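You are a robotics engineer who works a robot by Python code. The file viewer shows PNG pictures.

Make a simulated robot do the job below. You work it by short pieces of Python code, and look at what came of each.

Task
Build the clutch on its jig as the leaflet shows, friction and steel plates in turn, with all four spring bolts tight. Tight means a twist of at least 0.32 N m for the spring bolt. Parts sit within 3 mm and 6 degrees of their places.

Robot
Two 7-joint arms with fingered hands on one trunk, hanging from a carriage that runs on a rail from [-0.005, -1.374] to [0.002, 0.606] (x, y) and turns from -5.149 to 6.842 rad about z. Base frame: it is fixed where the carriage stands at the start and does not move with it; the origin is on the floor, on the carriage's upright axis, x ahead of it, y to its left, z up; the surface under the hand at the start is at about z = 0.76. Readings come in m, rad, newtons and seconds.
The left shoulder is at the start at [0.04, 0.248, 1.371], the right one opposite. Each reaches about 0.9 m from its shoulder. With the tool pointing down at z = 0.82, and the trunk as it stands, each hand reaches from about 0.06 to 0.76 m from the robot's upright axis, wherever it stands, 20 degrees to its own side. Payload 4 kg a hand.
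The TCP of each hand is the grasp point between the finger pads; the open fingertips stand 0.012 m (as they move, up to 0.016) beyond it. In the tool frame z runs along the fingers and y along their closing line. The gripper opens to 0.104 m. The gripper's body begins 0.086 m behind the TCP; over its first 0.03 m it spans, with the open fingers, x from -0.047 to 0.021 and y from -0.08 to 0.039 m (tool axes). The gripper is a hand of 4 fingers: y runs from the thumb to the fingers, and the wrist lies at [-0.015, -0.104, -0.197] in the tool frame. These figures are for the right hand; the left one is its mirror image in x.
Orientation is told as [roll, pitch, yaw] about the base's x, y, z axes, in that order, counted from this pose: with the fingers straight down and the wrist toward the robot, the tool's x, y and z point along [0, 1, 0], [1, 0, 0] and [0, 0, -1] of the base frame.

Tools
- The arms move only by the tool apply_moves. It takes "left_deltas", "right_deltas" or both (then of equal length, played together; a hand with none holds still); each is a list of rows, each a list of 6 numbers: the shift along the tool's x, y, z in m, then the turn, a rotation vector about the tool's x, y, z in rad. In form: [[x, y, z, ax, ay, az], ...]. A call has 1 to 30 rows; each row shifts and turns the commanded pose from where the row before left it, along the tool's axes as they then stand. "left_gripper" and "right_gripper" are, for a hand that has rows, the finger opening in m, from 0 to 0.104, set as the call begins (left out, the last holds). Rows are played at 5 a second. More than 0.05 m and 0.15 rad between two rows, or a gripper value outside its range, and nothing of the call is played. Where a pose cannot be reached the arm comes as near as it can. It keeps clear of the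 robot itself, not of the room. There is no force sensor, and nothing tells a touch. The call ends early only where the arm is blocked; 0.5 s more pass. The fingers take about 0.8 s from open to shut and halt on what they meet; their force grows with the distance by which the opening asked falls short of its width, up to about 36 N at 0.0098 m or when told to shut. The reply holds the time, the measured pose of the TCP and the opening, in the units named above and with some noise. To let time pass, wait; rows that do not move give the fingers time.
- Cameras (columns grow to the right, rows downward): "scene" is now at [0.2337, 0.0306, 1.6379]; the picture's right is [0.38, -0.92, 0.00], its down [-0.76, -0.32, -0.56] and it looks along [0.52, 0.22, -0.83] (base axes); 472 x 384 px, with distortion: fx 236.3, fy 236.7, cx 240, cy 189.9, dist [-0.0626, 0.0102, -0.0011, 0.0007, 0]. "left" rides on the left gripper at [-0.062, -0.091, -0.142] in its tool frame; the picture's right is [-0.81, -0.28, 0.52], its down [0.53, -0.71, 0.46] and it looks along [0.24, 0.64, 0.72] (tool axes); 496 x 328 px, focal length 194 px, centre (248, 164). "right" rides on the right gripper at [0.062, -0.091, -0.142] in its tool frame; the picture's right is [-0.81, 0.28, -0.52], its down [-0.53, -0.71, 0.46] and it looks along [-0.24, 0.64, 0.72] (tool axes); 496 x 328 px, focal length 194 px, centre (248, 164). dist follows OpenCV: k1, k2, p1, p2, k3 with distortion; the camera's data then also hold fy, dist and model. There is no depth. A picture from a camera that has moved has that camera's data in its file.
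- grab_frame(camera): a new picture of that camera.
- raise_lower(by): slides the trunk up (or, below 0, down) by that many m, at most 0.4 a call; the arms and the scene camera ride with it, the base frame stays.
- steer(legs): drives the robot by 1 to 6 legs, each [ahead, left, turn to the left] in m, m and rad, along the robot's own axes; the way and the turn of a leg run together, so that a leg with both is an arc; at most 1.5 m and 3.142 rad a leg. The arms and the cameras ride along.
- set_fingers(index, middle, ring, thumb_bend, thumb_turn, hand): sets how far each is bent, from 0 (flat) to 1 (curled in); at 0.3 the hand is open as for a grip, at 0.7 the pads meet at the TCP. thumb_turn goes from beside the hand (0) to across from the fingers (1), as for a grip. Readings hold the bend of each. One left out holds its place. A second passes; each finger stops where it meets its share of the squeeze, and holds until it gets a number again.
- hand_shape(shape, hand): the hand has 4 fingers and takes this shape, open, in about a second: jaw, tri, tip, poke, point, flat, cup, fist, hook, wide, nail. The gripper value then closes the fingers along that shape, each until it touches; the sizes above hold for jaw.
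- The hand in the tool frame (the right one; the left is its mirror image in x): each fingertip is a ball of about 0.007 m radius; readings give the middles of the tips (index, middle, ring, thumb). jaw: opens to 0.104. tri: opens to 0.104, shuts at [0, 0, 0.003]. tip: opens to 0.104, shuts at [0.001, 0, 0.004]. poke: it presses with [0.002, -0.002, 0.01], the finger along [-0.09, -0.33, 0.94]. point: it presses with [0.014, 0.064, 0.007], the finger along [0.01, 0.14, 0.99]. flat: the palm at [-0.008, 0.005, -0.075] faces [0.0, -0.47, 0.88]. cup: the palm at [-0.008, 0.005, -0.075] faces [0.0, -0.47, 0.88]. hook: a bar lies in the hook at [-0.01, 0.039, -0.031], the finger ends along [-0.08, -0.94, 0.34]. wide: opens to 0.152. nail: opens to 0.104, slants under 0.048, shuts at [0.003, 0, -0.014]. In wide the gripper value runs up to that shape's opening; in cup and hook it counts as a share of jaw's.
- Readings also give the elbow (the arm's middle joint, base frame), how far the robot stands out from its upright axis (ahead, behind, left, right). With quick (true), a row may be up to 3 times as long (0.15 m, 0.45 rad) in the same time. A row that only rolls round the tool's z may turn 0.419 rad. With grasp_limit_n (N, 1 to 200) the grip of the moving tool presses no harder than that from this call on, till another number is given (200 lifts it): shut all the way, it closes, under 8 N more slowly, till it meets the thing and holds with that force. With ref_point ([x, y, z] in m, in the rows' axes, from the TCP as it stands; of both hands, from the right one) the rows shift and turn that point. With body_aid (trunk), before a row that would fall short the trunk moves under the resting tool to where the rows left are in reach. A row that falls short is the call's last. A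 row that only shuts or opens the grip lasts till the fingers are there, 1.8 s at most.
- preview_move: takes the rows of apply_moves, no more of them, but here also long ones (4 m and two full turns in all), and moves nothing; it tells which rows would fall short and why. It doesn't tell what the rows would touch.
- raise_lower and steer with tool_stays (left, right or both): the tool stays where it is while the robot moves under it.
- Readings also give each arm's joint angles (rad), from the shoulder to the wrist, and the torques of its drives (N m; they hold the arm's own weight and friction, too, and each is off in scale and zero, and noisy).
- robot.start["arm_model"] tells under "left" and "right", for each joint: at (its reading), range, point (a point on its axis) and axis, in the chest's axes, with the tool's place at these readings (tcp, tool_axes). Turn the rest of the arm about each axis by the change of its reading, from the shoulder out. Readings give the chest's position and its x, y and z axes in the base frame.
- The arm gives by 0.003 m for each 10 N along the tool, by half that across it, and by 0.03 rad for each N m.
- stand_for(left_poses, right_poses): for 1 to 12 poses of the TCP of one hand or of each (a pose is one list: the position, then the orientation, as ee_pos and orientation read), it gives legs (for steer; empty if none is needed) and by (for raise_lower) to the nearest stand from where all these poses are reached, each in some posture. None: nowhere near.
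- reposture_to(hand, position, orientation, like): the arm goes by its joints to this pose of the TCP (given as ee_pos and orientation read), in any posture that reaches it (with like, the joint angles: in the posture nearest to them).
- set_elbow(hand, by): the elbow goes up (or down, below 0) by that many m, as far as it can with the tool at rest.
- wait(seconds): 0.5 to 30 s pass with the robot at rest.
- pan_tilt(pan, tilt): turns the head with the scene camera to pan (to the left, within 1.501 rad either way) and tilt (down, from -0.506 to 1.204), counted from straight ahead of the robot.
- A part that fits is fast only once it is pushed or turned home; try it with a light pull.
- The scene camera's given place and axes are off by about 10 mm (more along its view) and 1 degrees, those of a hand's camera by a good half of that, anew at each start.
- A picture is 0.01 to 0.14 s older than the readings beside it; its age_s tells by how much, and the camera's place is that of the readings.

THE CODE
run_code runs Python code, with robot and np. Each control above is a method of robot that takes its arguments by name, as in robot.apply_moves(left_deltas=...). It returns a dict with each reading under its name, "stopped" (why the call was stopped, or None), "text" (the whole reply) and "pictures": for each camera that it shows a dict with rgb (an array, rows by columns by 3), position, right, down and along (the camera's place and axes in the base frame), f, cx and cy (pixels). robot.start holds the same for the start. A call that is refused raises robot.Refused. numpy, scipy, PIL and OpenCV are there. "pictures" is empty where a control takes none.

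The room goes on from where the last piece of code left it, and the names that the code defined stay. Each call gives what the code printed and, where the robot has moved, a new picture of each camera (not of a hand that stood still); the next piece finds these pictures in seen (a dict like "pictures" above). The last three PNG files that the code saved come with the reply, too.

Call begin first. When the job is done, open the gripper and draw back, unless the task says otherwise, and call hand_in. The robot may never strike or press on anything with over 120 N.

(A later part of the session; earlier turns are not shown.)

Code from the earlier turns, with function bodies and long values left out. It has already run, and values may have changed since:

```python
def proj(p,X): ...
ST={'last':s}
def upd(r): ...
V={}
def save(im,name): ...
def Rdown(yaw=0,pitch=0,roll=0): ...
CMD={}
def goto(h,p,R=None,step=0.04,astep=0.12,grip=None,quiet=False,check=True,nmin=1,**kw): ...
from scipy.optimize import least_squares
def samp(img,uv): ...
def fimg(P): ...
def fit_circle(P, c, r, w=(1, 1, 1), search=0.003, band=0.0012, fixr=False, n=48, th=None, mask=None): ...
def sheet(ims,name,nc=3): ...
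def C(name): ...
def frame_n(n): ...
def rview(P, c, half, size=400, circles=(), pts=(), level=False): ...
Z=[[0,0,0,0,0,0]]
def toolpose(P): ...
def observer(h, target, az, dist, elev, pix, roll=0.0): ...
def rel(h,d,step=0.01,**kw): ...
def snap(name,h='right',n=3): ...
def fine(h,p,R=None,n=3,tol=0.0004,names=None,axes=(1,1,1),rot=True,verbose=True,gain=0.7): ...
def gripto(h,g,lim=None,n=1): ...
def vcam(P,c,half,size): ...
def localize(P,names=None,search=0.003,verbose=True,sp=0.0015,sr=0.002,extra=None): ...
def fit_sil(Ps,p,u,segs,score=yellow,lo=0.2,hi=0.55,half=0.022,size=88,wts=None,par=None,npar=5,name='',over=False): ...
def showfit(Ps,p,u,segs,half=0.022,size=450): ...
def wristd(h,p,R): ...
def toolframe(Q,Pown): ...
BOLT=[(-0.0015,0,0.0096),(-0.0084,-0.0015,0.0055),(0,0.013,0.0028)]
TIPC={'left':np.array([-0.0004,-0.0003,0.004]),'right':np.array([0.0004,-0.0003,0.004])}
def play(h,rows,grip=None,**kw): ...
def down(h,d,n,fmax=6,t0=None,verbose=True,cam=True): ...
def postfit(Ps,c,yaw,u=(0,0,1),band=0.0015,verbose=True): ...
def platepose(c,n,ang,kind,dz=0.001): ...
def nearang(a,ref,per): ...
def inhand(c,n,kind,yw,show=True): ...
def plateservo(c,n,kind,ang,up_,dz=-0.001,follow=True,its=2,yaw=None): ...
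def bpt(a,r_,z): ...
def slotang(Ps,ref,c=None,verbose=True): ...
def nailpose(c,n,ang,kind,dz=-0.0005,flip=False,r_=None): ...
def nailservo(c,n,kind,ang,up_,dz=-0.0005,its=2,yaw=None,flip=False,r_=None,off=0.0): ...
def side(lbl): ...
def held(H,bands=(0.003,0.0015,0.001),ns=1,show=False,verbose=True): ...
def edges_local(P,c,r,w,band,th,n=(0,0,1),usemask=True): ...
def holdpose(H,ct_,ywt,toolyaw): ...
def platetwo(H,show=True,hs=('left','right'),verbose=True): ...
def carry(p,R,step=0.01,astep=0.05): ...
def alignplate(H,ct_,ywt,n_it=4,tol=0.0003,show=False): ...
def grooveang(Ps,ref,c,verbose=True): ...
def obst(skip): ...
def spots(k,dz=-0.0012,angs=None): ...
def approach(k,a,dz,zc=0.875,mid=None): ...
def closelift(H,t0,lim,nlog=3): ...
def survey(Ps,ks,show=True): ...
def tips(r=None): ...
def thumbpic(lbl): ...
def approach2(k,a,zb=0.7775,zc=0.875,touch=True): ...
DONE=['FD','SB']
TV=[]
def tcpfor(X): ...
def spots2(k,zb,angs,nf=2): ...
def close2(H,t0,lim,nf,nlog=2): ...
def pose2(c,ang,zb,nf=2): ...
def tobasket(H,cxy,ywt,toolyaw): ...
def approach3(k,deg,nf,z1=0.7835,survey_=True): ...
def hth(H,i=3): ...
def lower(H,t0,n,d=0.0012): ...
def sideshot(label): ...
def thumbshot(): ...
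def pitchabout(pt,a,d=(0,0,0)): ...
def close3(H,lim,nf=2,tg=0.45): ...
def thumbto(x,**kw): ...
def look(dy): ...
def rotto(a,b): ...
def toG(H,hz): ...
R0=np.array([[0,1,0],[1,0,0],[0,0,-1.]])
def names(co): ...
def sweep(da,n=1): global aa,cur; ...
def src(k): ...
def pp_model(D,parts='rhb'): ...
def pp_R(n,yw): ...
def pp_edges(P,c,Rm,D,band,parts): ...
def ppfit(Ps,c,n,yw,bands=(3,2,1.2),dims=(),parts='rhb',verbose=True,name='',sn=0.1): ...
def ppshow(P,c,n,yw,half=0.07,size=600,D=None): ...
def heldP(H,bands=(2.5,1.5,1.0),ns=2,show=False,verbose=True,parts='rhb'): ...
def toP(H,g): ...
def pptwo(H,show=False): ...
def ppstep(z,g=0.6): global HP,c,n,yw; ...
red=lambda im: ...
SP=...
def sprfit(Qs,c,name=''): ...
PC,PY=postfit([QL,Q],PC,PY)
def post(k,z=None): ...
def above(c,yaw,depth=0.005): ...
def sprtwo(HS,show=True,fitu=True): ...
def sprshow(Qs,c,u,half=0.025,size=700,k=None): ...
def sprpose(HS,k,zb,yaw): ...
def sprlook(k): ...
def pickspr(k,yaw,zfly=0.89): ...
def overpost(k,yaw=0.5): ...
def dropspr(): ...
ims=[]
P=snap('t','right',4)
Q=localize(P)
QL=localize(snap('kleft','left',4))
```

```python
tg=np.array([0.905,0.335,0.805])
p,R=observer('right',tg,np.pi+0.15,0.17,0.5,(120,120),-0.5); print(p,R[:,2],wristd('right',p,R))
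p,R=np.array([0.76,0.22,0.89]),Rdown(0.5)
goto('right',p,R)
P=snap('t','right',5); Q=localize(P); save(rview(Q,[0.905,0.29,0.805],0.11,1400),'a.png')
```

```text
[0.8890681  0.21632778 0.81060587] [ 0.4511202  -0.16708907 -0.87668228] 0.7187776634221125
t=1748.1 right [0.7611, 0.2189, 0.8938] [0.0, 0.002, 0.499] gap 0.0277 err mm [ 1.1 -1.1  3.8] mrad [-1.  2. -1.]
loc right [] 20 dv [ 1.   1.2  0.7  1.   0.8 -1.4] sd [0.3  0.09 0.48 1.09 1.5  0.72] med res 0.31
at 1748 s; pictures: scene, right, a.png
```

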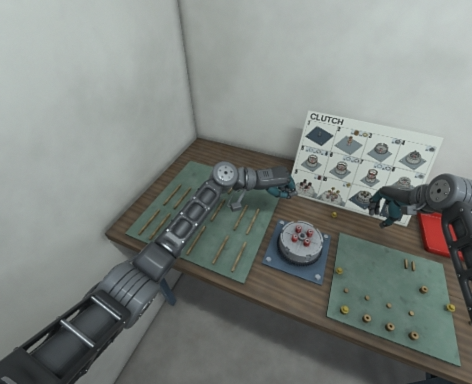

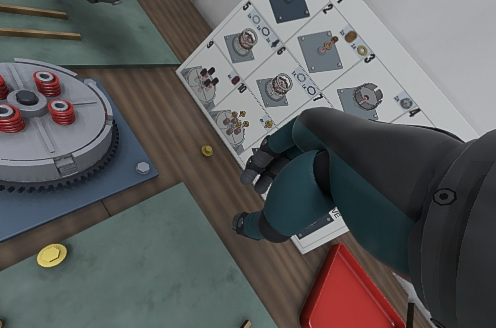

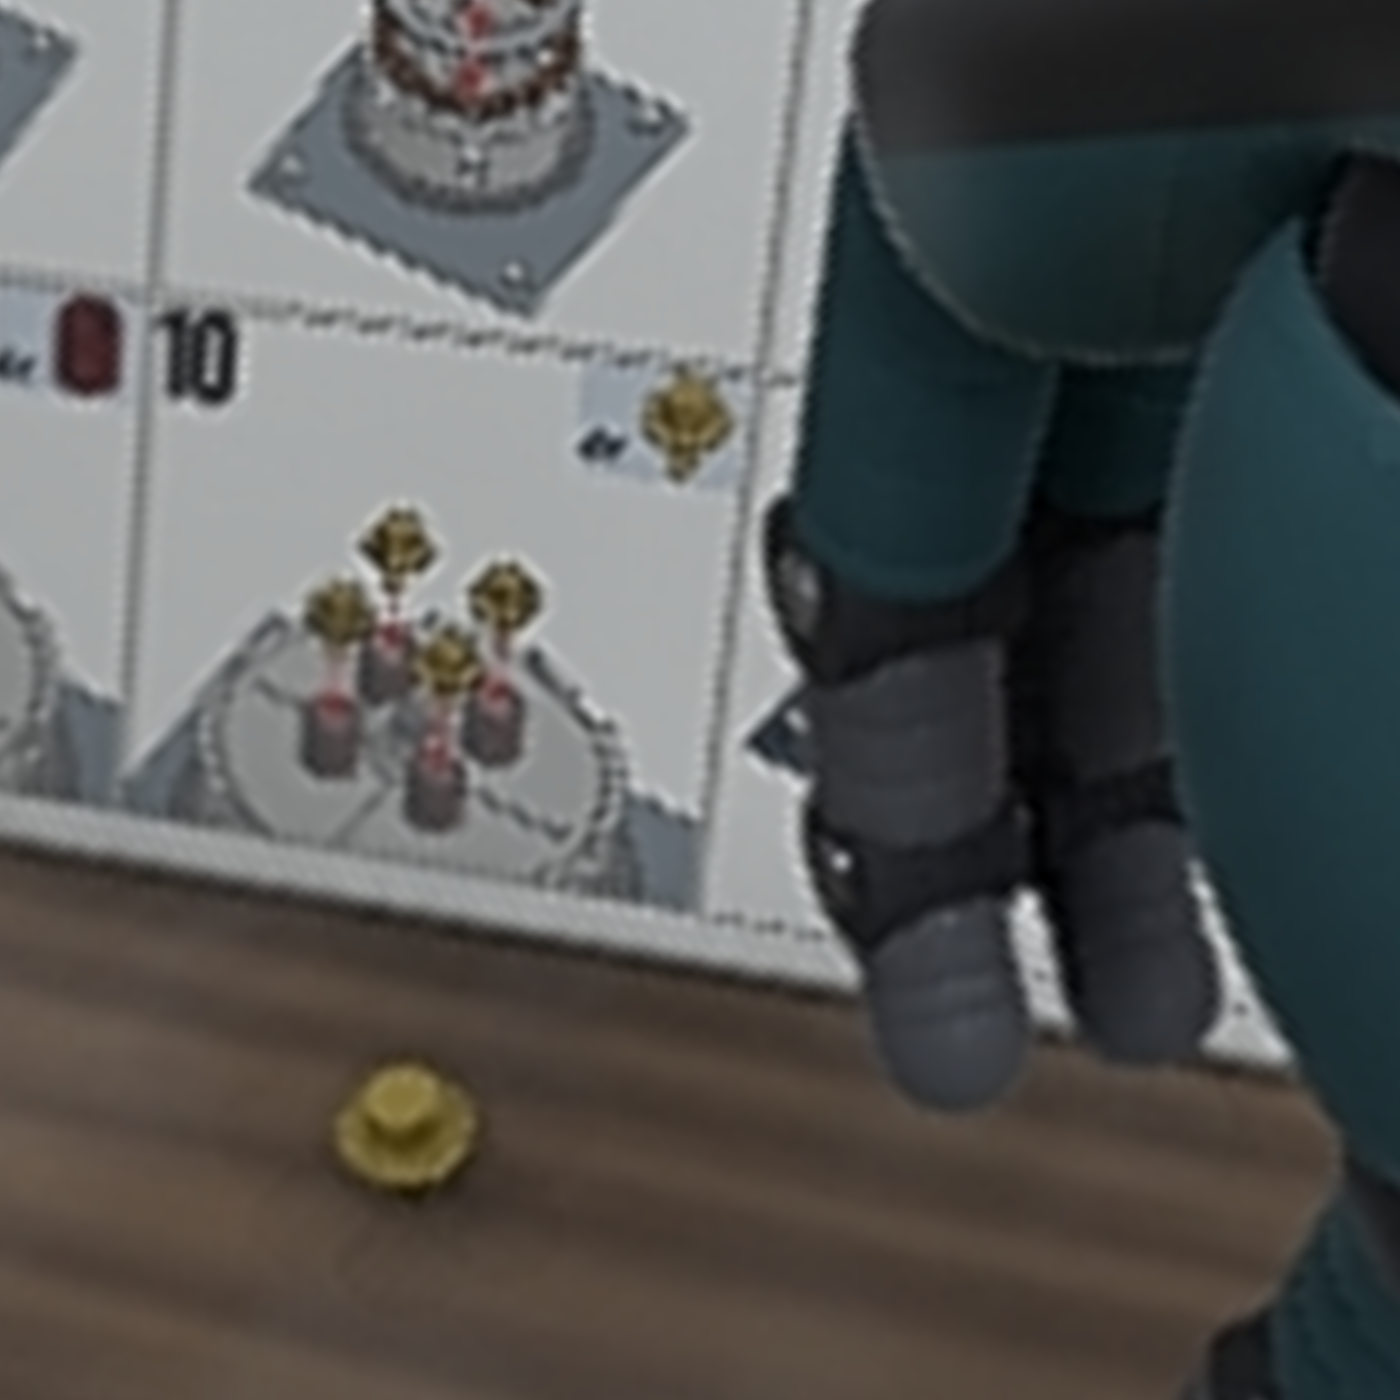

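```python
DONE.append('springs') if isinstance(DONE,list) else None
BP={1:np.array([0.5266,0.2539,0.782]),2:np.array([0.6284,0.2802,0.781]),3:np.array([0.8367,0.318,0.773]),4:np.array([0.6286,-0.0065,0.7815])}  # flange underside
goto('right',[0.66,0.2,0.92],Rdown(0.3),quiet=True,grip=0.024); goto('right',[0.5266,0.25,0.88],Rdown(0.3),quiet=True)
goto('right',BP[1]+[0,0,0.035],Rdown(0.3),step=0.015,quiet=True); P=fine('right',BP[1]+[0,0,0.035],Rdown(0.3),n=2); Q=C(P)
print(ST['last']['right_fingertips'])
BH=BOLT[:2]
c,u=fit_sil([Q],BP[1],[0,0,-1],BH,par=lambda x:(BP[1]+[x[0]*0.001,x[1]*0.001,0],np.array([0,0,-1.])),npar=2,name='b1')
sheet(showfit([Q],c,u,BH,0.022,700),'a.png',1)
```

```text
fine right [ 1.7 -0.5 -1.1] [ 1. -3. -4.] lm11 -> [ 0.7  0.1 -0.5] [ 1. -3. -4.] lm12 -> [ 0.4  0.5 -0.5] [ 1. -3. -3.] lm12
[[0.0087, 0.0191, 0.0042], [-0.0089, 0.0189, 0.0039], [-0.0255, -0.0073, -0.0563], [0.0002, -0.0196, 0.0027]]
b1 p [0.5254 0.255  0.782 ] u [ 0.  0. -1.] from down deg 0.0 az 0.0 cost 130.3
at 1753 s; pictures: scene, right, a.png
```

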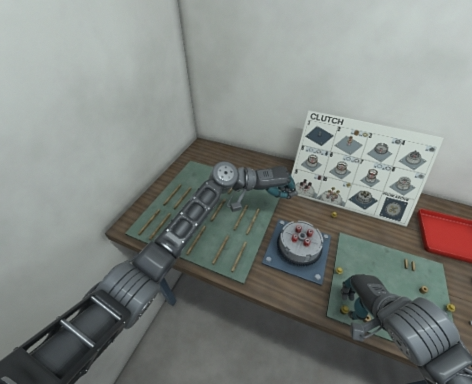

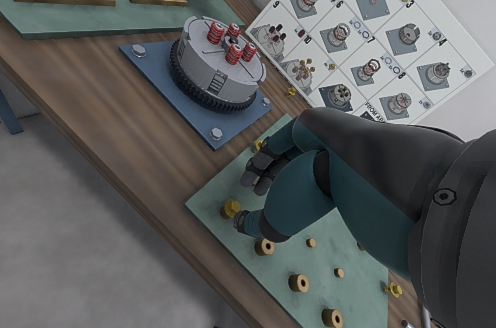

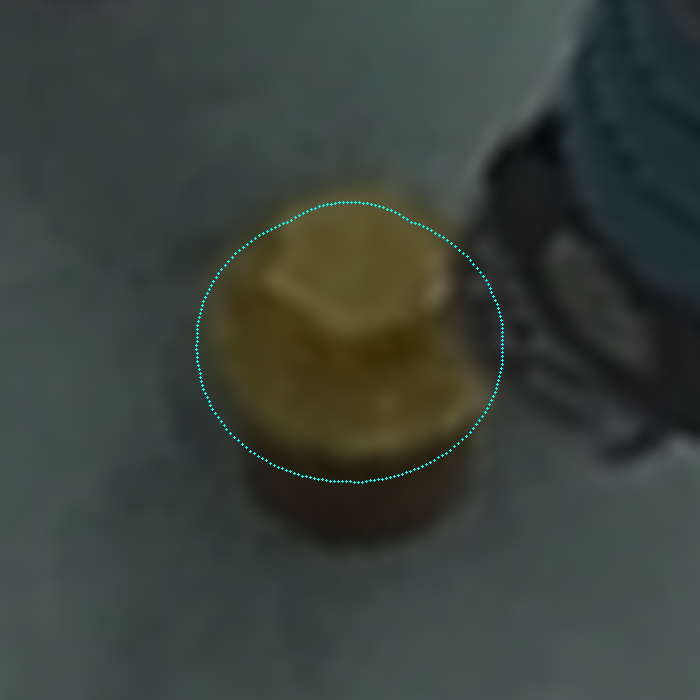

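```python
gold=lambda im:(lambda f:(f[...,1]-f[...,2])/(f[...,1]+10.))(im.astype(float))
GB=np.array([0,-0.0008,0.0033])   # flange mid-plane centre in the tool frame
R=Rdown(0.3); p=BP[1]+[0,0,0.00075]-R@GB
rel('right',p+[0,0,0.008]-toolpose(P)[0],step=0.008,quiet=True); P=fine('right',p+[0,0,0.008],R,n=2); rel('right',p+[0,0,0.0005]-toolpose(P)[0],step=0.003,quiet=True); P=fine('right',p,R,n=3,tol=0.0003)
ims=showfit([C(P)],BP[1],[0,0,-1],BH,0.022,600)
gripto('right',0.0,3,n=6); P=snap('t','right',3); Q=localize(P,verbose=False); ims+=showfit([Q],BP[1],[0,0,-1],BH,0.022,600)
rel('right',[0,0,0.006],step=0.002,quiet=True); P=snap('t','right',3); Q=localize(P,verbose=False); q,Rq=toolpose(P); ims+=showfit([Q],q+Rq@(GB+[0,0,0.00075]),Rq[:,2],BH,0.022,600); print(ST['last']['right_fingertips'])
sheet(ims,'a.png',3)
```

```text
fine right [-0.8 -0.4  0.3] [ 0. -4. -3.] lm12 -> [-1.1 -0.1  0.9] [ 0. -3. -3.] lm12 -> [-0.2  0.1 -0.4] [ 1. -2. -4.] lm11
fine right [ 0.   0.4 -1.2] [ 1. -3. -3.] lm12 -> [-0.2  0.4 -0.6] [ 1. -3. -3.] lm11 -> [ 0.1 -0.3  0.6] [ 0. -3. -4.] lm12 -> [ 0.2 -0.2  1. ] [ 0. -2. -4.] lm12
t=1758.9 grip right 0.0 -> gap 0.0113 tips [[0.0088, 0.0116, 0.0037], [-0.0094, 0.012, 0.0039], [-0.025, -0.0056, -0.061], [0.0004, -0.0137, 0.0032]]
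[[0.009, 0.0106, 0.0041], [-0.0092, 0.012, 0.0035], [-0.025, -0.0056, -0.061], [-0.0003, -0.0134, 0.0021]]
at 1760 s; pictures: scene, right, a.png
```

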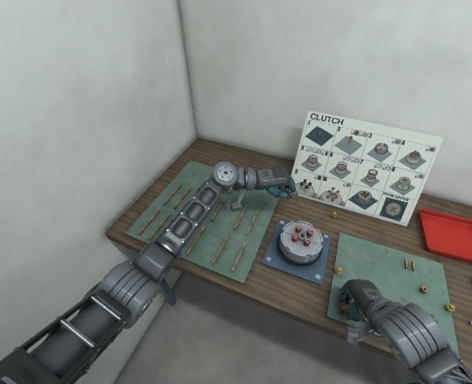

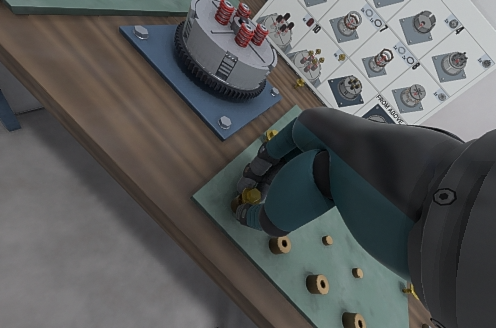

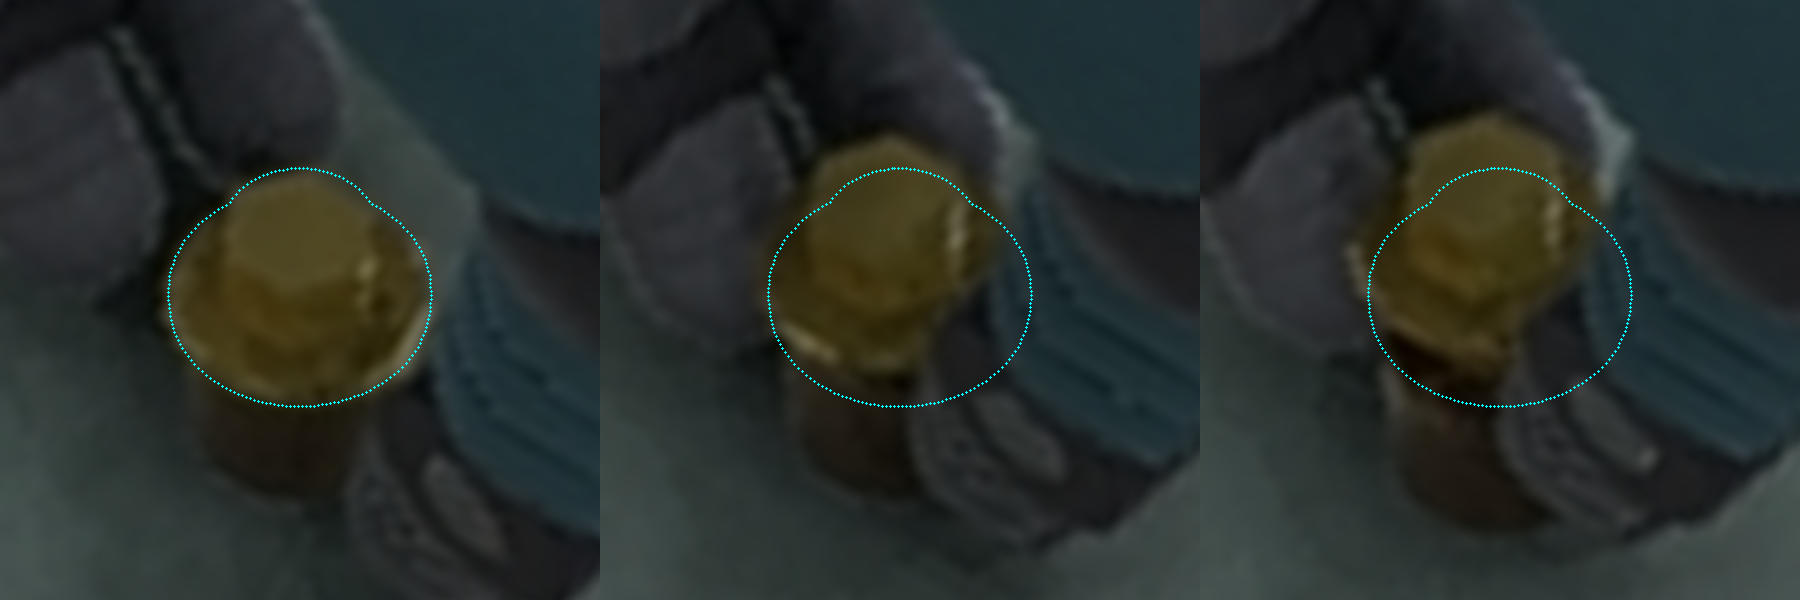

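```python
rel('right',[0,0,-0.008],step=0.002,quiet=True); print(ST['last']['right_fingertips'])
play('right',Z*3,grip=0.026,grasp_limit_n=200); P=snap('t','right',3); Q=localize(P,verbose=False); q,Rq=toolpose(P); print(q)
ims=showfit([Q],BP[1],[0,0,-1],BH,0.022,600)
rel('right',[0,0,0.02],step=0.005,quiet=True); P=snap('t','right',3); Q=localize(P,verbose=False); ims+=showfit([Q],BP[1],[0,0,-1],BH,0.022,600)
sheet(ims,'a.png',2)
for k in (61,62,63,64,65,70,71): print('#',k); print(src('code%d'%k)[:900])
```

```text
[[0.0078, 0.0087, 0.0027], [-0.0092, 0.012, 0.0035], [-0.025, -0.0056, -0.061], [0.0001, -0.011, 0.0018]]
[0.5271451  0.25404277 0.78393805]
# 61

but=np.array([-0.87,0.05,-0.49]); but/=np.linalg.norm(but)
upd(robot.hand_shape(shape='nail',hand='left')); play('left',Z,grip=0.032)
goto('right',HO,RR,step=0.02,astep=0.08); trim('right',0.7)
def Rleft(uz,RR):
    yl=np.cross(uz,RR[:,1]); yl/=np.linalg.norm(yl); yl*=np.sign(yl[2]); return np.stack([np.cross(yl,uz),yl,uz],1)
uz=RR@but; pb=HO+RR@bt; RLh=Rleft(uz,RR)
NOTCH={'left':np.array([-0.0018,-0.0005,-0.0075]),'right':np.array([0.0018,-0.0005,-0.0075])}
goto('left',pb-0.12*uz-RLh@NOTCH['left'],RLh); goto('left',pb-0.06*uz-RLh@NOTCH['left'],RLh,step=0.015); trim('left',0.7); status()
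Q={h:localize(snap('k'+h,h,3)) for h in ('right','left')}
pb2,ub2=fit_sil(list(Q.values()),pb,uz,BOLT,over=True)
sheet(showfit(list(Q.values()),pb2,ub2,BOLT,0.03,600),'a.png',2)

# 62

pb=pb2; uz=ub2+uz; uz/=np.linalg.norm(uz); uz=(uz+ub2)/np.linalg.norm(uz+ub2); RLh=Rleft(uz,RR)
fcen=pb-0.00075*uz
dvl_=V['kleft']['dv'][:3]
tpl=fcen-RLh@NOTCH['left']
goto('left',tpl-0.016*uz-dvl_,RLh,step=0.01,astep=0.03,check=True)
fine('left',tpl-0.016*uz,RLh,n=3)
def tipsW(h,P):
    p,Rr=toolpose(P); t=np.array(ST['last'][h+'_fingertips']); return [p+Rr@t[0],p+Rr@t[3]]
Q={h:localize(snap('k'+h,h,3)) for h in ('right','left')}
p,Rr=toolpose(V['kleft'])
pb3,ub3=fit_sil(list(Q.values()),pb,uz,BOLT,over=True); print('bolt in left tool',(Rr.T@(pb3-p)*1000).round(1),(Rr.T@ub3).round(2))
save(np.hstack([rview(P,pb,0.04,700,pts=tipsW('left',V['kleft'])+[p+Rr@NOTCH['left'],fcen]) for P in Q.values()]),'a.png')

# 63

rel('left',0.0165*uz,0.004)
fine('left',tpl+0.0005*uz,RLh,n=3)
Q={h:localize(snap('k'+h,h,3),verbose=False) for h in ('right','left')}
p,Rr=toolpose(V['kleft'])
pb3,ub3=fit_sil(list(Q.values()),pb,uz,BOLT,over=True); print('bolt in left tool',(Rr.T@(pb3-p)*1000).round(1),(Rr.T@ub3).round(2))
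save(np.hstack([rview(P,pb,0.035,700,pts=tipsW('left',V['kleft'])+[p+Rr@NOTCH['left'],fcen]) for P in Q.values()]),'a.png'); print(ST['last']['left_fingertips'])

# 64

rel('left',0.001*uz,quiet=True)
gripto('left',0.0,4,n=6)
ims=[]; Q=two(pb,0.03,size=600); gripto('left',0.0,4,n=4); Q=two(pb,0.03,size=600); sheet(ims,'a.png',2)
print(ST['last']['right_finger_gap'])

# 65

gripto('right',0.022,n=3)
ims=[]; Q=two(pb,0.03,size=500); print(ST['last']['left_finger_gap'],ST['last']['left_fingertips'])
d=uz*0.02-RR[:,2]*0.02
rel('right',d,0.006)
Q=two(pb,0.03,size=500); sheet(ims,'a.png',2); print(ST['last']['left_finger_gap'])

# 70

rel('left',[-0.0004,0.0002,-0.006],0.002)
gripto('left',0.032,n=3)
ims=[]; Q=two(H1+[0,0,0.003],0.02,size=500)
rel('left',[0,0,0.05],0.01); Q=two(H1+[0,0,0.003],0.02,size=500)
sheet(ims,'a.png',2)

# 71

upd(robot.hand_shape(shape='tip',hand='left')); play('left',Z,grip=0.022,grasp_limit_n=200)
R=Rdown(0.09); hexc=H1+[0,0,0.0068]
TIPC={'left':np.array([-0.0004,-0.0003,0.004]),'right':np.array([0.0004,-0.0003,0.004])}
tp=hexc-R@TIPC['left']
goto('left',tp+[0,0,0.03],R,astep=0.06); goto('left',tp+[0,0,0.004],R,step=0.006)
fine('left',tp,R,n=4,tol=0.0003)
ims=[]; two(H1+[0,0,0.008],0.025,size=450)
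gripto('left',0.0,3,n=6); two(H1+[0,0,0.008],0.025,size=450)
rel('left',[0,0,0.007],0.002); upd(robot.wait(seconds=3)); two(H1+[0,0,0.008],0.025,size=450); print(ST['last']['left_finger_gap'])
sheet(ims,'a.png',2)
at 1763 s; pictures: scene, right, a.png
```

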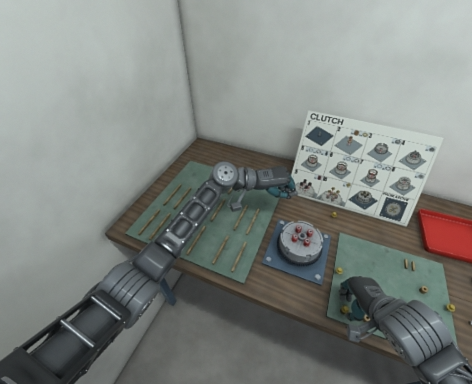

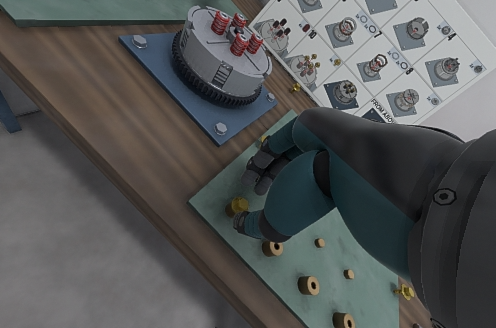

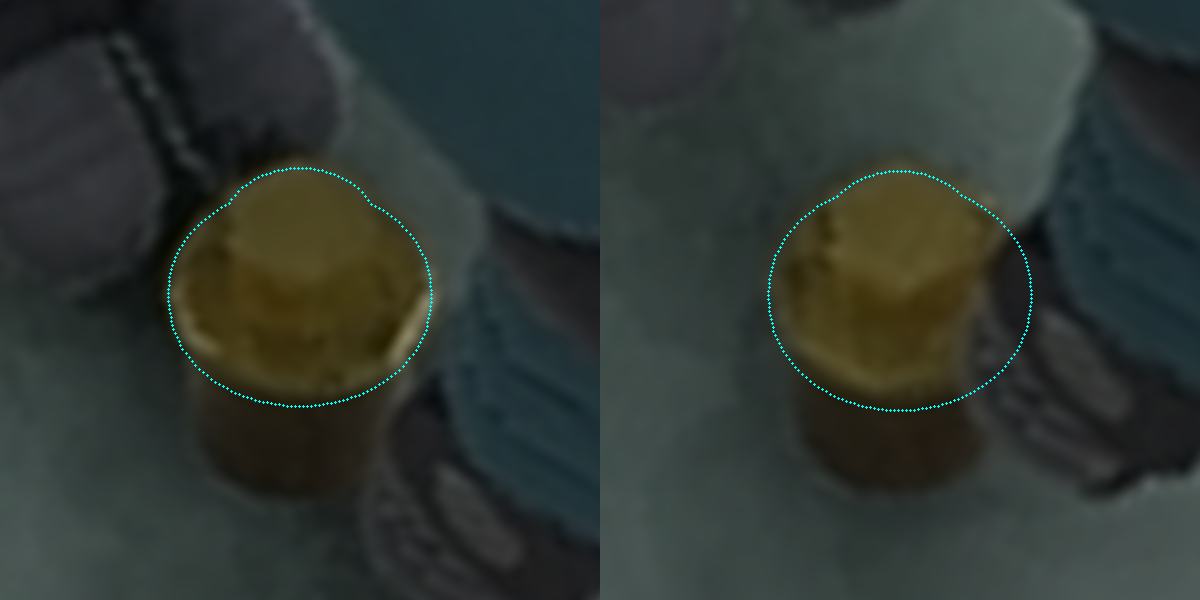

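```python
upd(robot.hand_shape(shape='tip',hand='right')); play('right',Z,grip=0.018,grasp_limit_n=200); print(ST['last']['right_fingertips'])
def hexang(Ps,c,u=(0,0,-1),htop=0.0084,verbose=True):
    # c: flange underside centre; returns the direction of a flat's normal (rad, mod 60 deg) and the shift
    n=-np.array(u,float); a,b,n=frame_n(n); ct_=np.array(c)+n*htop; best=[]
    s=np.linspace(-0.0021,0.0021,7)
    for ang in np.radians(np.arange(0,60,2.)):
        for dx in (-0.0006,0,0.0006):
          for dy in (-0.0006,0,0.0006):
            sc=0
            for P in Ps:
                I=fimg(P); A=ang+np.arange(6)*np.pi/3; N=np.outer(np.cos(A),a)+np.outer(np.sin(A),b); T=np.cross(n,N)
                X=(ct_+dx*a+dy*b+0.005*N[:,None]+s[None,:,None]*T[:,None]); d=0.0005*N[:,None]
                g=(samp(I,proj(P,(X-d).reshape(-1,3)))-samp(I,proj(P,(X+d).reshape(-1,3))))@[0.5,0.5,0.]
                sc+=np.sqrt(np.abs(g.reshape(6,-1).mean(1))).sum()
            best.append((sc,ang,dx,dy))
    best.sort(reverse=True); 
    if verbose: print('hex',[(round(x[0],1),round(np.degrees(x[1])),x[2],x[3]) for x in best[:3]])
    return best[0][1]
def hexshow(P,c,ang,u=(0,0,-1),half=0.02,size=600,htop=0.0084):
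    n=-np.array(u,float); a,b,n=frame_n(n); A=ang+np.pi/6+np.arange(6)*np.pi/3
    return rview(P,c,half,size,circles=[(np.array(c)+n*0.0015,0.0096,n)],pts=list(np.array(c)+n*htop+0.00577*(np.outer(np.cos(A),a)+np.outer(np.sin(A),b))))
P=snap('t','right',4); Q=localize(P,verbose=False); ha=hexang([Q],BP[1]); ims=[hexshow(Q,BP[1],ha)]
yaw=nearang(ha,0.3,np.pi/3); R=Rdown(yaw); p=BP[1]+[0,0,0.0078]-R@TIPC['right']
goto('right',CMD['right'][0]+p+[0,0,0.008]-toolpose(P)[0],R,step=0.008,quiet=True); P=fine('right',p+[0,0,0.006],R,n=2)
rel('right',p+[0,0,0.0008]-toolpose(P)[0],step=0.003,quiet=True); P=fine('right',p,R,n=3,tol=0.0003); ims.append(hexshow(C(P),BP[1],ha))
gripto('right',0.0,3,n=6); P=snap('t','right',3); ims.append(hexshow(localize(P,verbose=False),BP[1],ha)); q0,Rq=toolpose(P); bt=Rq.T@(BP[1]-q0); print(bt*1000)
rel('right',[0,0,0.007],step=0.002,quiet=True)
for i in range(3):
    P=snap('t','right',3); q,Rq=toolpose(P); ims.append(hexshow(C(P),q+Rq@bt,ha)); print(ST['last']['right_finger_gap'],ST['last']['right_fingertips']); upd(robot.wait(seconds=4))
sheet(ims,'a.png',3)
```

```text
[[0.0015, 0.0155, 0.0041], [-0.0089, -0.0048, -0.0482], [-0.0249, -0.0071, -0.0548], [0.0002, -0.0169, 0.0032]]
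hex [(np.float64(15.2), 40, 0.0006, 0), (np.float64(15.2), 22, 0.0006, -0.0006), (np.float64(15.2), 20, 0.0006, -0.0006)]
fine right [ 1.3 -0.  -2.1] [-3. -4. -5.] lm11 -> [ 0.3  0.3 -0.6] [ 1. -3. -0.] lm11 -> [-0.1  0.1 -0.2] [ 1. -3.  1.] lm11
fine right [-0.2  0.2 -1.2] [ 2. -2.  0.] lm9 -> [ 0.1 -0.5  0.1] [ 2. -1.  1.] lm9 -> [ 0.2 -0.4  0.2] [ 2. -1.  1.] lm9 -> [-0.2  0.1  0.2] [ 2. -2.  1.] lm9
t=1772.4 grip right 0.0 -> gap 0.0089 tips [[0.0009, 0.0117, 0.004], [-0.0094, -0.0021, -0.0531], [-0.025, -0.0069, -0.0597], [-0.0001, -0.0121, 0.0026]]
[ 0.84061248 -0.53938605 11.9337747 ]
0.0087 [[0.0009, 0.0117, 0.004], [-0.0094, -0.0021, -0.0531], [-0.025, -0.0069, -0.0597], [0.0, -0.0115, 0.0031]]
0.0086 [[0.0009, 0.0117, 0.004], [-0.0094, -0.0021, -0.0531], [-0.025, -0.0069, -0.0597], [0.0, -0.0115, 0.0031]]
0.0086 [[0.0009, 0.0117, 0.004], [-0.0094, -0.0021, -0.0531], [-0.025, -0.0069, -0.0597], [0.0, -0.0115, 0.0031]]
at 1786 s; pictures: scene, right, a.png
```

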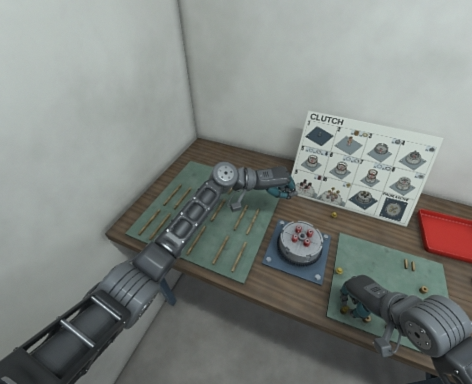

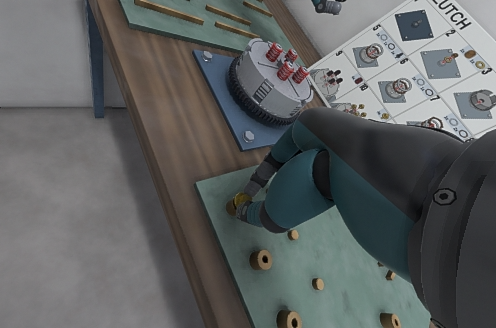

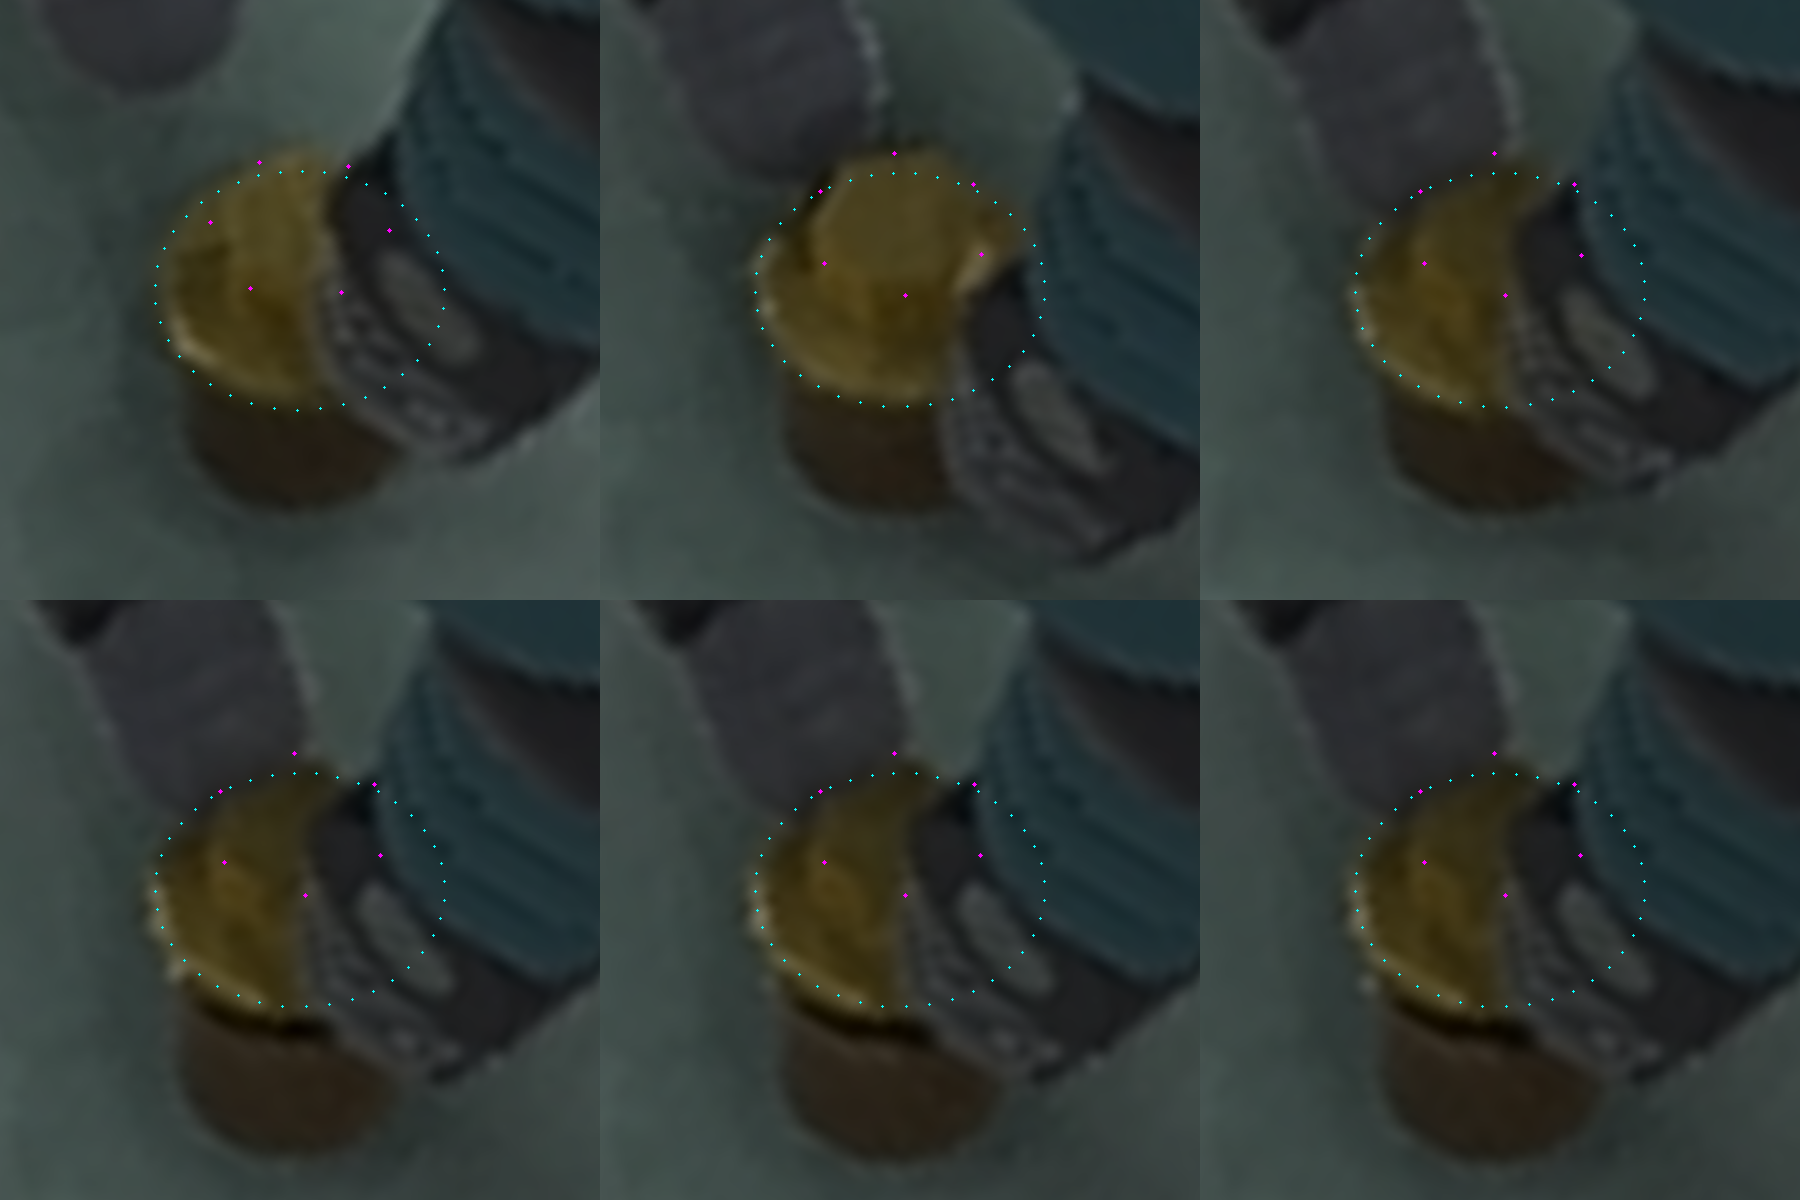

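```python
rel('right',[0,0,0.012],step=0.003,quiet=True); rel('right',[0,0,0.08],step=0.015,quiet=True)
def boltviews(c,yaws,bt,ut=(0,0,1)):
    TV.clear(); out=[]
    for yw_ in yaws:
        R=Rdown(yw_); goto('right',np.array(c)-R@bt,R,step=0.02,astep=0.1,quiet=True); upd(robot.wait(seconds=0.5))
        Q={h:localize(snap('k'+h,h,3),verbose=False) for h in ('right','left')}; TV.append(toolframe(Q['left'],V['kright']))
    own=toolframe(Q['right'],V['kright'])
    pb,ub=fit_sil(TV,R0@bt,R0@np.array(ut),BOLT,score=gold,lo=0.25,hi=0.5,over=True,name='bolt')
    ims.extend(showfit(TV+[own],pb,ub,BOLT,0.022,500))
    return R0.T@pb,R0.T@ub
ims=[]; bt,ut=boltviews([0.655,0.40,0.88],(1.3,0.55,-0.2),bt); print(bt*1000,ut); sheet(ims,'a.png',2)
```

```text
bolt p [-0.0014  0.0012 -0.0124] u [ 0.1    0.187 -0.977] from down deg 12.2 az 61.8 cost 216.6
[ 1.1655575  -1.41447887 12.38662914] [0.18679524 0.10008273 0.97728756]
at 1797 s; pictures: scene, right, a.png
```

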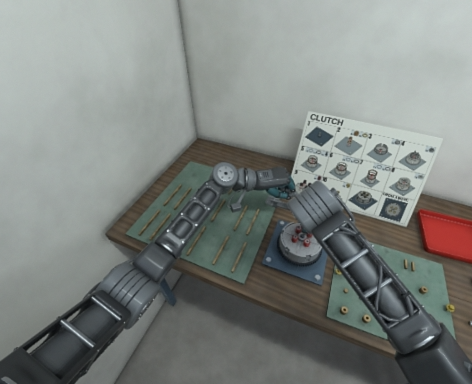

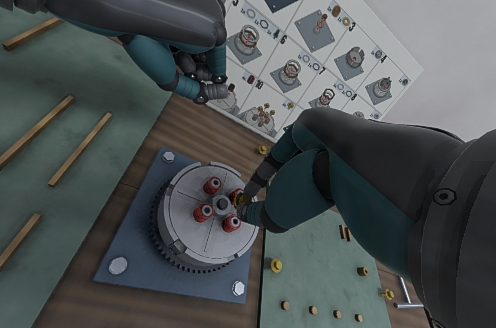

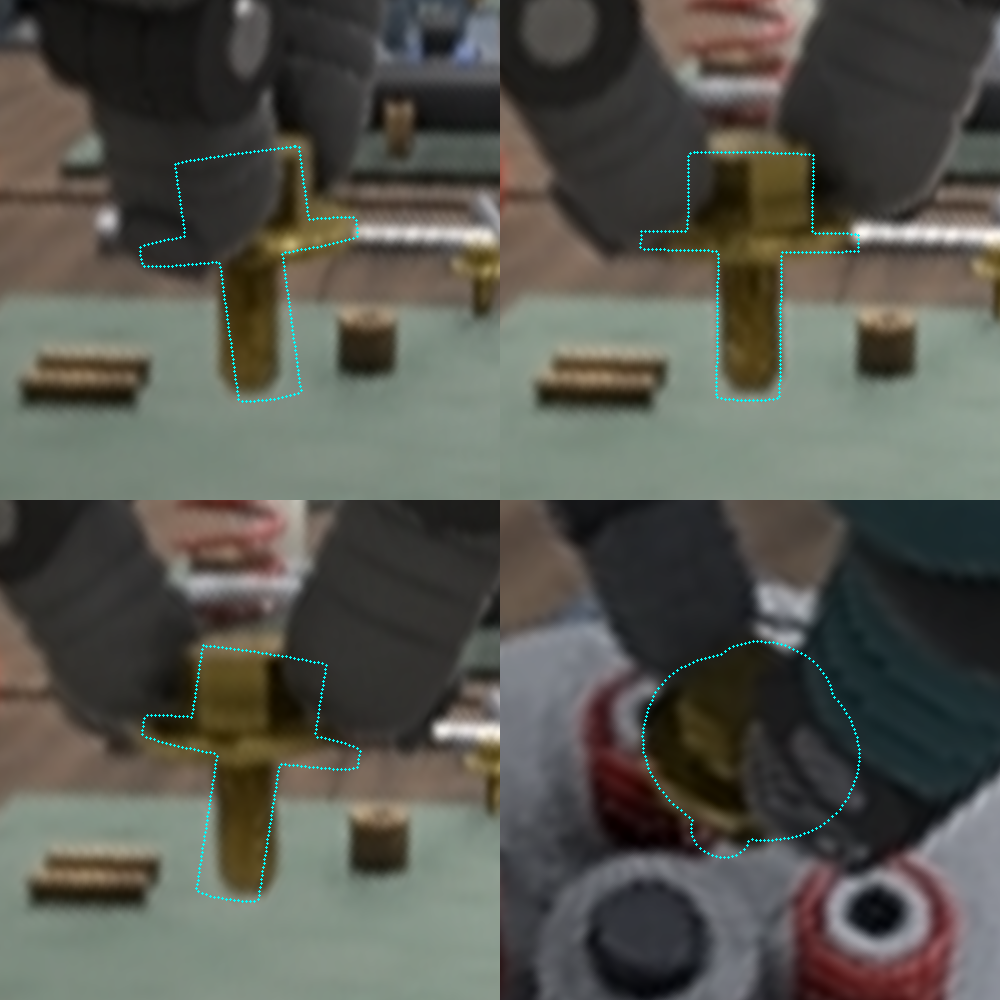

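```python
def shankline(P,p,u,d0=0.0035,d1=0.0095,half=0.02,size=400):
    im=rview(P,p,half,size); Qv=vcam(P,p,half,size); g=gold(im); out=[]
    for d in np.linspace(d0,d1,7):
        x0,y0=proj(Qv,p+d*np.array(u))[0]; row=g[int(y0)-2:int(y0)+3].mean(0); xs=np.arange(size); w=np.clip((row-0.2)/0.3,0,1)*(np.abs(xs-x0)<62)
        if w.sum()>25: out.append((d,(w*xs).sum()/w.sum(),w.sum()*0.1,y0))
    xm=int(out[-1][1]); col=g[:,xm-10:xm+11].mean(1); y=int(out[-1][3])
    while y<size-1 and col[y]>0.33: y+=1
    return Qv,np.array(out),y
def shankfit(Ps,p,u,verbose=True,L=0.0123):
    p=np.array(p,float); u=np.array(u,float); D=[shankline(P,p,u) for P in Ps]
    def un(x): v=u+[x[3],x[4],0]; return p+x[:3]*0.001,v/np.linalg.norm(v)
    def res(x):
        pp,uu=un(x); r=[]
        for Qv,o,yb in D:
            r+=list(proj(Qv,pp+o[:,:1]*uu)[:,0]-o[:,1]); r.append(proj(Qv,pp+L*uu)[0,1]-yb+0.0022*np.abs(Qv['along'][2])*1e4)
        return np.concatenate([r,x[3:]/0.05,x[:3]*0.2])
    so=least_squares(res,np.zeros(5),loss='soft_l1',f_scale=2); pp,uu=un(so.x)
    if verbose: print('shank p',(pp*1000).round(1),'u',uu.round(3),'tip',((pp+L*uu)*1000).round(1),'w',[o[:,2].mean().round(1) for _,o,_ in D],'rms mm',(np.sqrt(np.mean(so.fun**2))*0.1).round(2))
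    return pp,uu
pb,ub=shankfit(TV,R0@np.array([0.0008,-0.0005,0.012]),[0,0,-1]); pb,ub=shankfit(TV,pb,ub)
BOLT=[(-0.0015,0,0.0096),(-0.0088,-0.0015,0.0055),(0,0.0123,0.0026)]
bt,ut=R0.T@pb,R0.T@ub; sheet(showfit(TV,pb,ub,BOLT,0.022,500),'a.png',3)
Qs={h:localize(snap('k'+h,h,3),verbose=False) for h in ('right','left')}; PC,PY=postfit(list(Qs.values()),PC,PY)
```

```text
shank p [ -1.    1.3 -12.1] u [-0.03  -0.007 -1.   ] tip [ -1.4   1.2 -24.4] w [np.float64(4.3), np.float64(4.2), np.float64(4.2)] rms mm 0.15
shank p [ -1.    1.3 -12.2] u [-0.032 -0.009 -0.999] tip [ -1.4   1.2 -24.5] w [np.float64(4.3), np.float64(4.2), np.float64(4.2)] rms mm 0.15
posts [1, 2, 1, 0] [0.6647 0.4036 0.8464] yaw deg -3.39 res 0.25
at 1797 s; pictures: a.png
```

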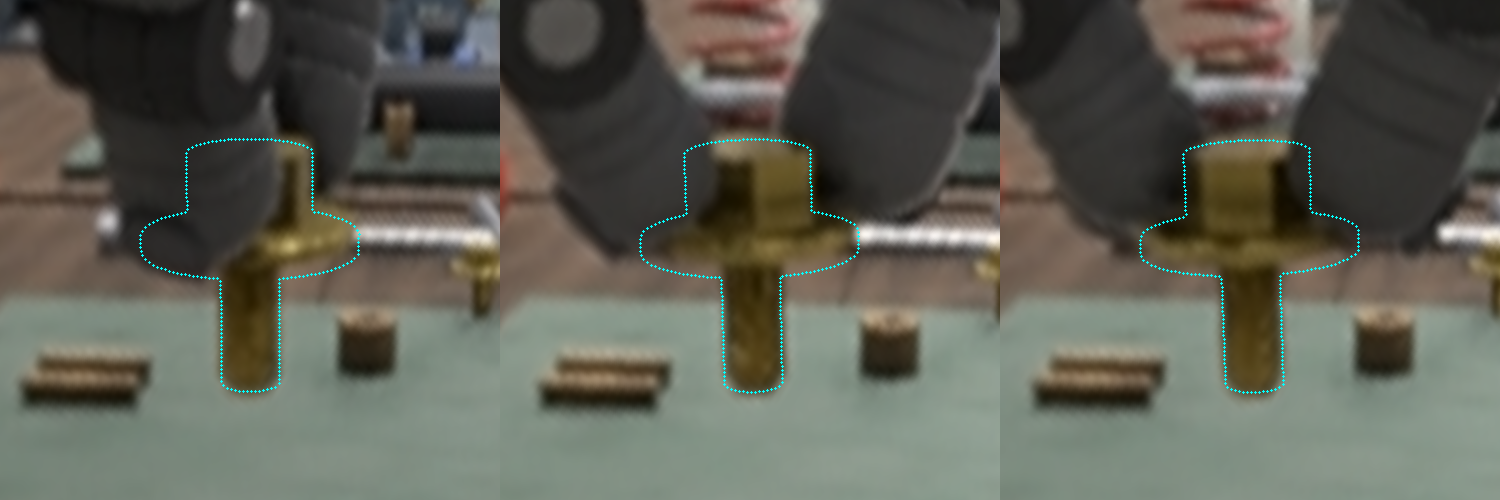

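```python
PC[2]=0.8456; LB=0.0133; BOLT=[(-0.0015,0,0.0096),(-0.0088,-0.0015,0.0055),(0,LB,0.0025)]
tipT=bt+0.0123*ut
def boltpose(k,ztip,yaw):
    R=rotto(Rdown(yaw)@ut,[0,0,-1])@Rdown(yaw); return post(k,ztip)-R@tipT,R
def boltlook(k,half=0.018,size=600):
    Qs={h:localize(snap('k'+h,h,3),verbose=False) for h in ('right','left')}; q,Rq=toolpose(V['kright']); tp=q+Rq@tipT; u=Rq@ut
    print('tip-hole',((tp-post(k))*1000).round(1),end=' ')
    f=fit_circle(Qs['left'],post(k),0.0028,(-1,-1,-1),search=0.0015,band=0.001)
    if f: print('hole seen',((f['c']-post(k))*1000).round(1),round(f['frac'],2),end=' ')
    Qv,o,yb=shankline(Qs['left'],tp-0.0123*u,u,0.003,0.008) 
    print('shank lateral mm',((o[:,1]-proj(Qv,tp-0.0123*u+o[:,:1]*u)[:,0])*0.1).round(1))
    return [rview(P,post(k)+[0,0,0.006],half*(1.6 if h=='right' else 1),size,circles=[(post(k),0.0028),(tp,0.0025),(tp-(LB+0.0015)*u,0.0096,-u)]) for h,P in Qs.items()]
p,R=boltpose(2,PC[2]+0.003,0.3); goto('right',p+[0,0,0.012],R,step=0.01,quiet=True); P=fine('right',p+[0,0,0.008],R,n=1); rel('right',p-toolpose(P)[0],step=0.004,quiet=True); fine('right',p,R,n=4,tol=0.0003)
sheet(boltlook(2),'a.png',2)
```

```text
fine right [ 1.4  0.6 -4.6] [-0.  4. -1.] lm11 -> [ 0.6 -0.3 -1.1] [-4.  3. -2.] lm11
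fine right [-1.  -1.1 -0.6] [-3.  1. -3.] lm11 -> [-0.4  0.3 -0.4] [-3.  3. -3.] lm11 -> [-0.3  0.5 -0.4] [-3.  3. -2.] lm11 -> [-0.2  0.6 -0.3] [-3.  3. -2.] lm11 -> [-0.  -0.1  0.6] [-3.  3. -2.] lm11
tip-hole [0.1 0.2 2.4] hole seen [ 0.2 -1.1  0. ] 0.88 shank lateral mm [0.3 0.3 0.3 0.3 0.3 0.3 0.3]
at 1801 s; pictures: scene, right, a.png
```

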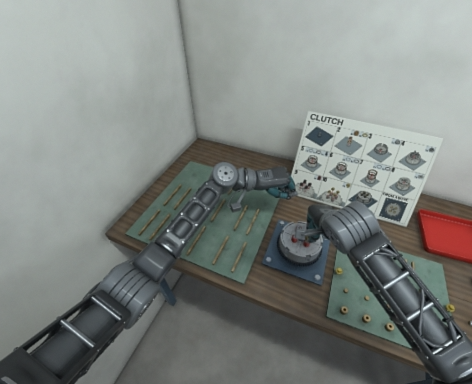

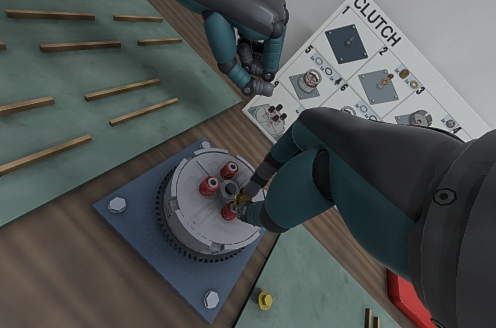

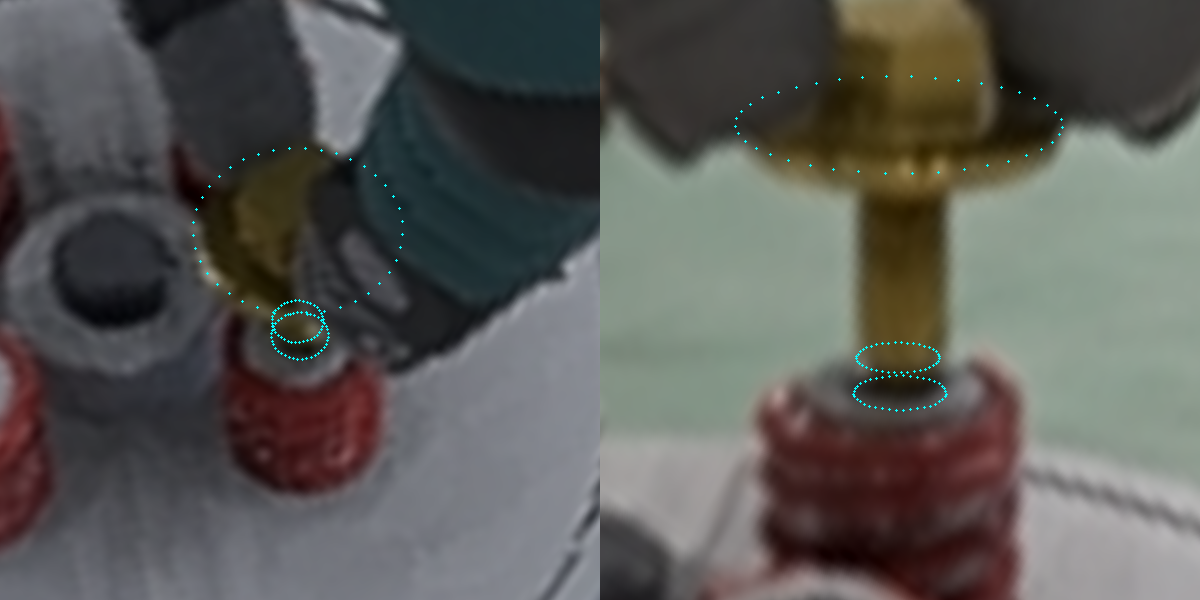

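```python
t0=np.array(ST['last']['right_joint torques']); ims=[]
for i in range(3):
    ok,t0=down('right',[0,0,-0.001],3,fmax=1.8,t0=t0); ims+=boltlook(2,size=500)
    if not ok: break
sheet(ims,'a.png',2); print(ST['last']['right_fingertips'])
```

```text
cmd z 0.8705 at [0.6476 0.3868 0.8714] F [0. 0. 0.]
  cmd z 0.8695 at [0.6477 0.3868 0.8703] F [ 0.1 -0.   0.2]
  cmd z 0.8685 at [0.6478 0.3867 0.8692] F [ 0.1 -0.   0.1]
tip-hole [ 0.2  0.3 -0.9] hole seen [-0.4 -1.5  0. ] 0.69 shank lateral mm [0.3 0.3 0.3 0.3 0.3 0.3 0.3]
  cmd z 0.8675 at [0.6478 0.3867 0.8691] F [ 0.6  0.1 -0.2]
  cmd z 0.8665 at [0.6474 0.3867 0.868 ] F [ 1.3  0.6 -0.2]
  cmd z 0.8655 at [0.6474 0.3864 0.8672] F [ 0.5 -0.   0.6]
tip-hole [-0.2  0.  -2.9] hole seen [-1.1 -1.2  0. ] 0.75 shank lateral mm [ 0.  -0.1 -0.1 -0.1 -0.1 -0.2 -0.3]
  cmd z 0.8645 at [0.6476 0.3864 0.866 ] F [0.6 0.2 0.1]
  cmd z 0.8635 at [0.6477 0.3864 0.8649] F [ 0.4 -0.   0.2]
  cmd z 0.8625 at [0.6478 0.3864 0.8637] F [ 0.7 -0.1 -0.1]
tip-hole [ 0.1  0.  -6.3] hole seen [-0.3 -2.1  0. ] 0.69 shank lateral mm [ 0.3  0.2  0.1 -0.2]
[[0.0009, 0.0117, 0.004], [-0.0094, -0.0021, -0.0531], [-0.025, -0.0069, -0.0597], [0.0, -0.0115, 0.0031]]
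at 1805 s; pictures: scene, right, a.png
```

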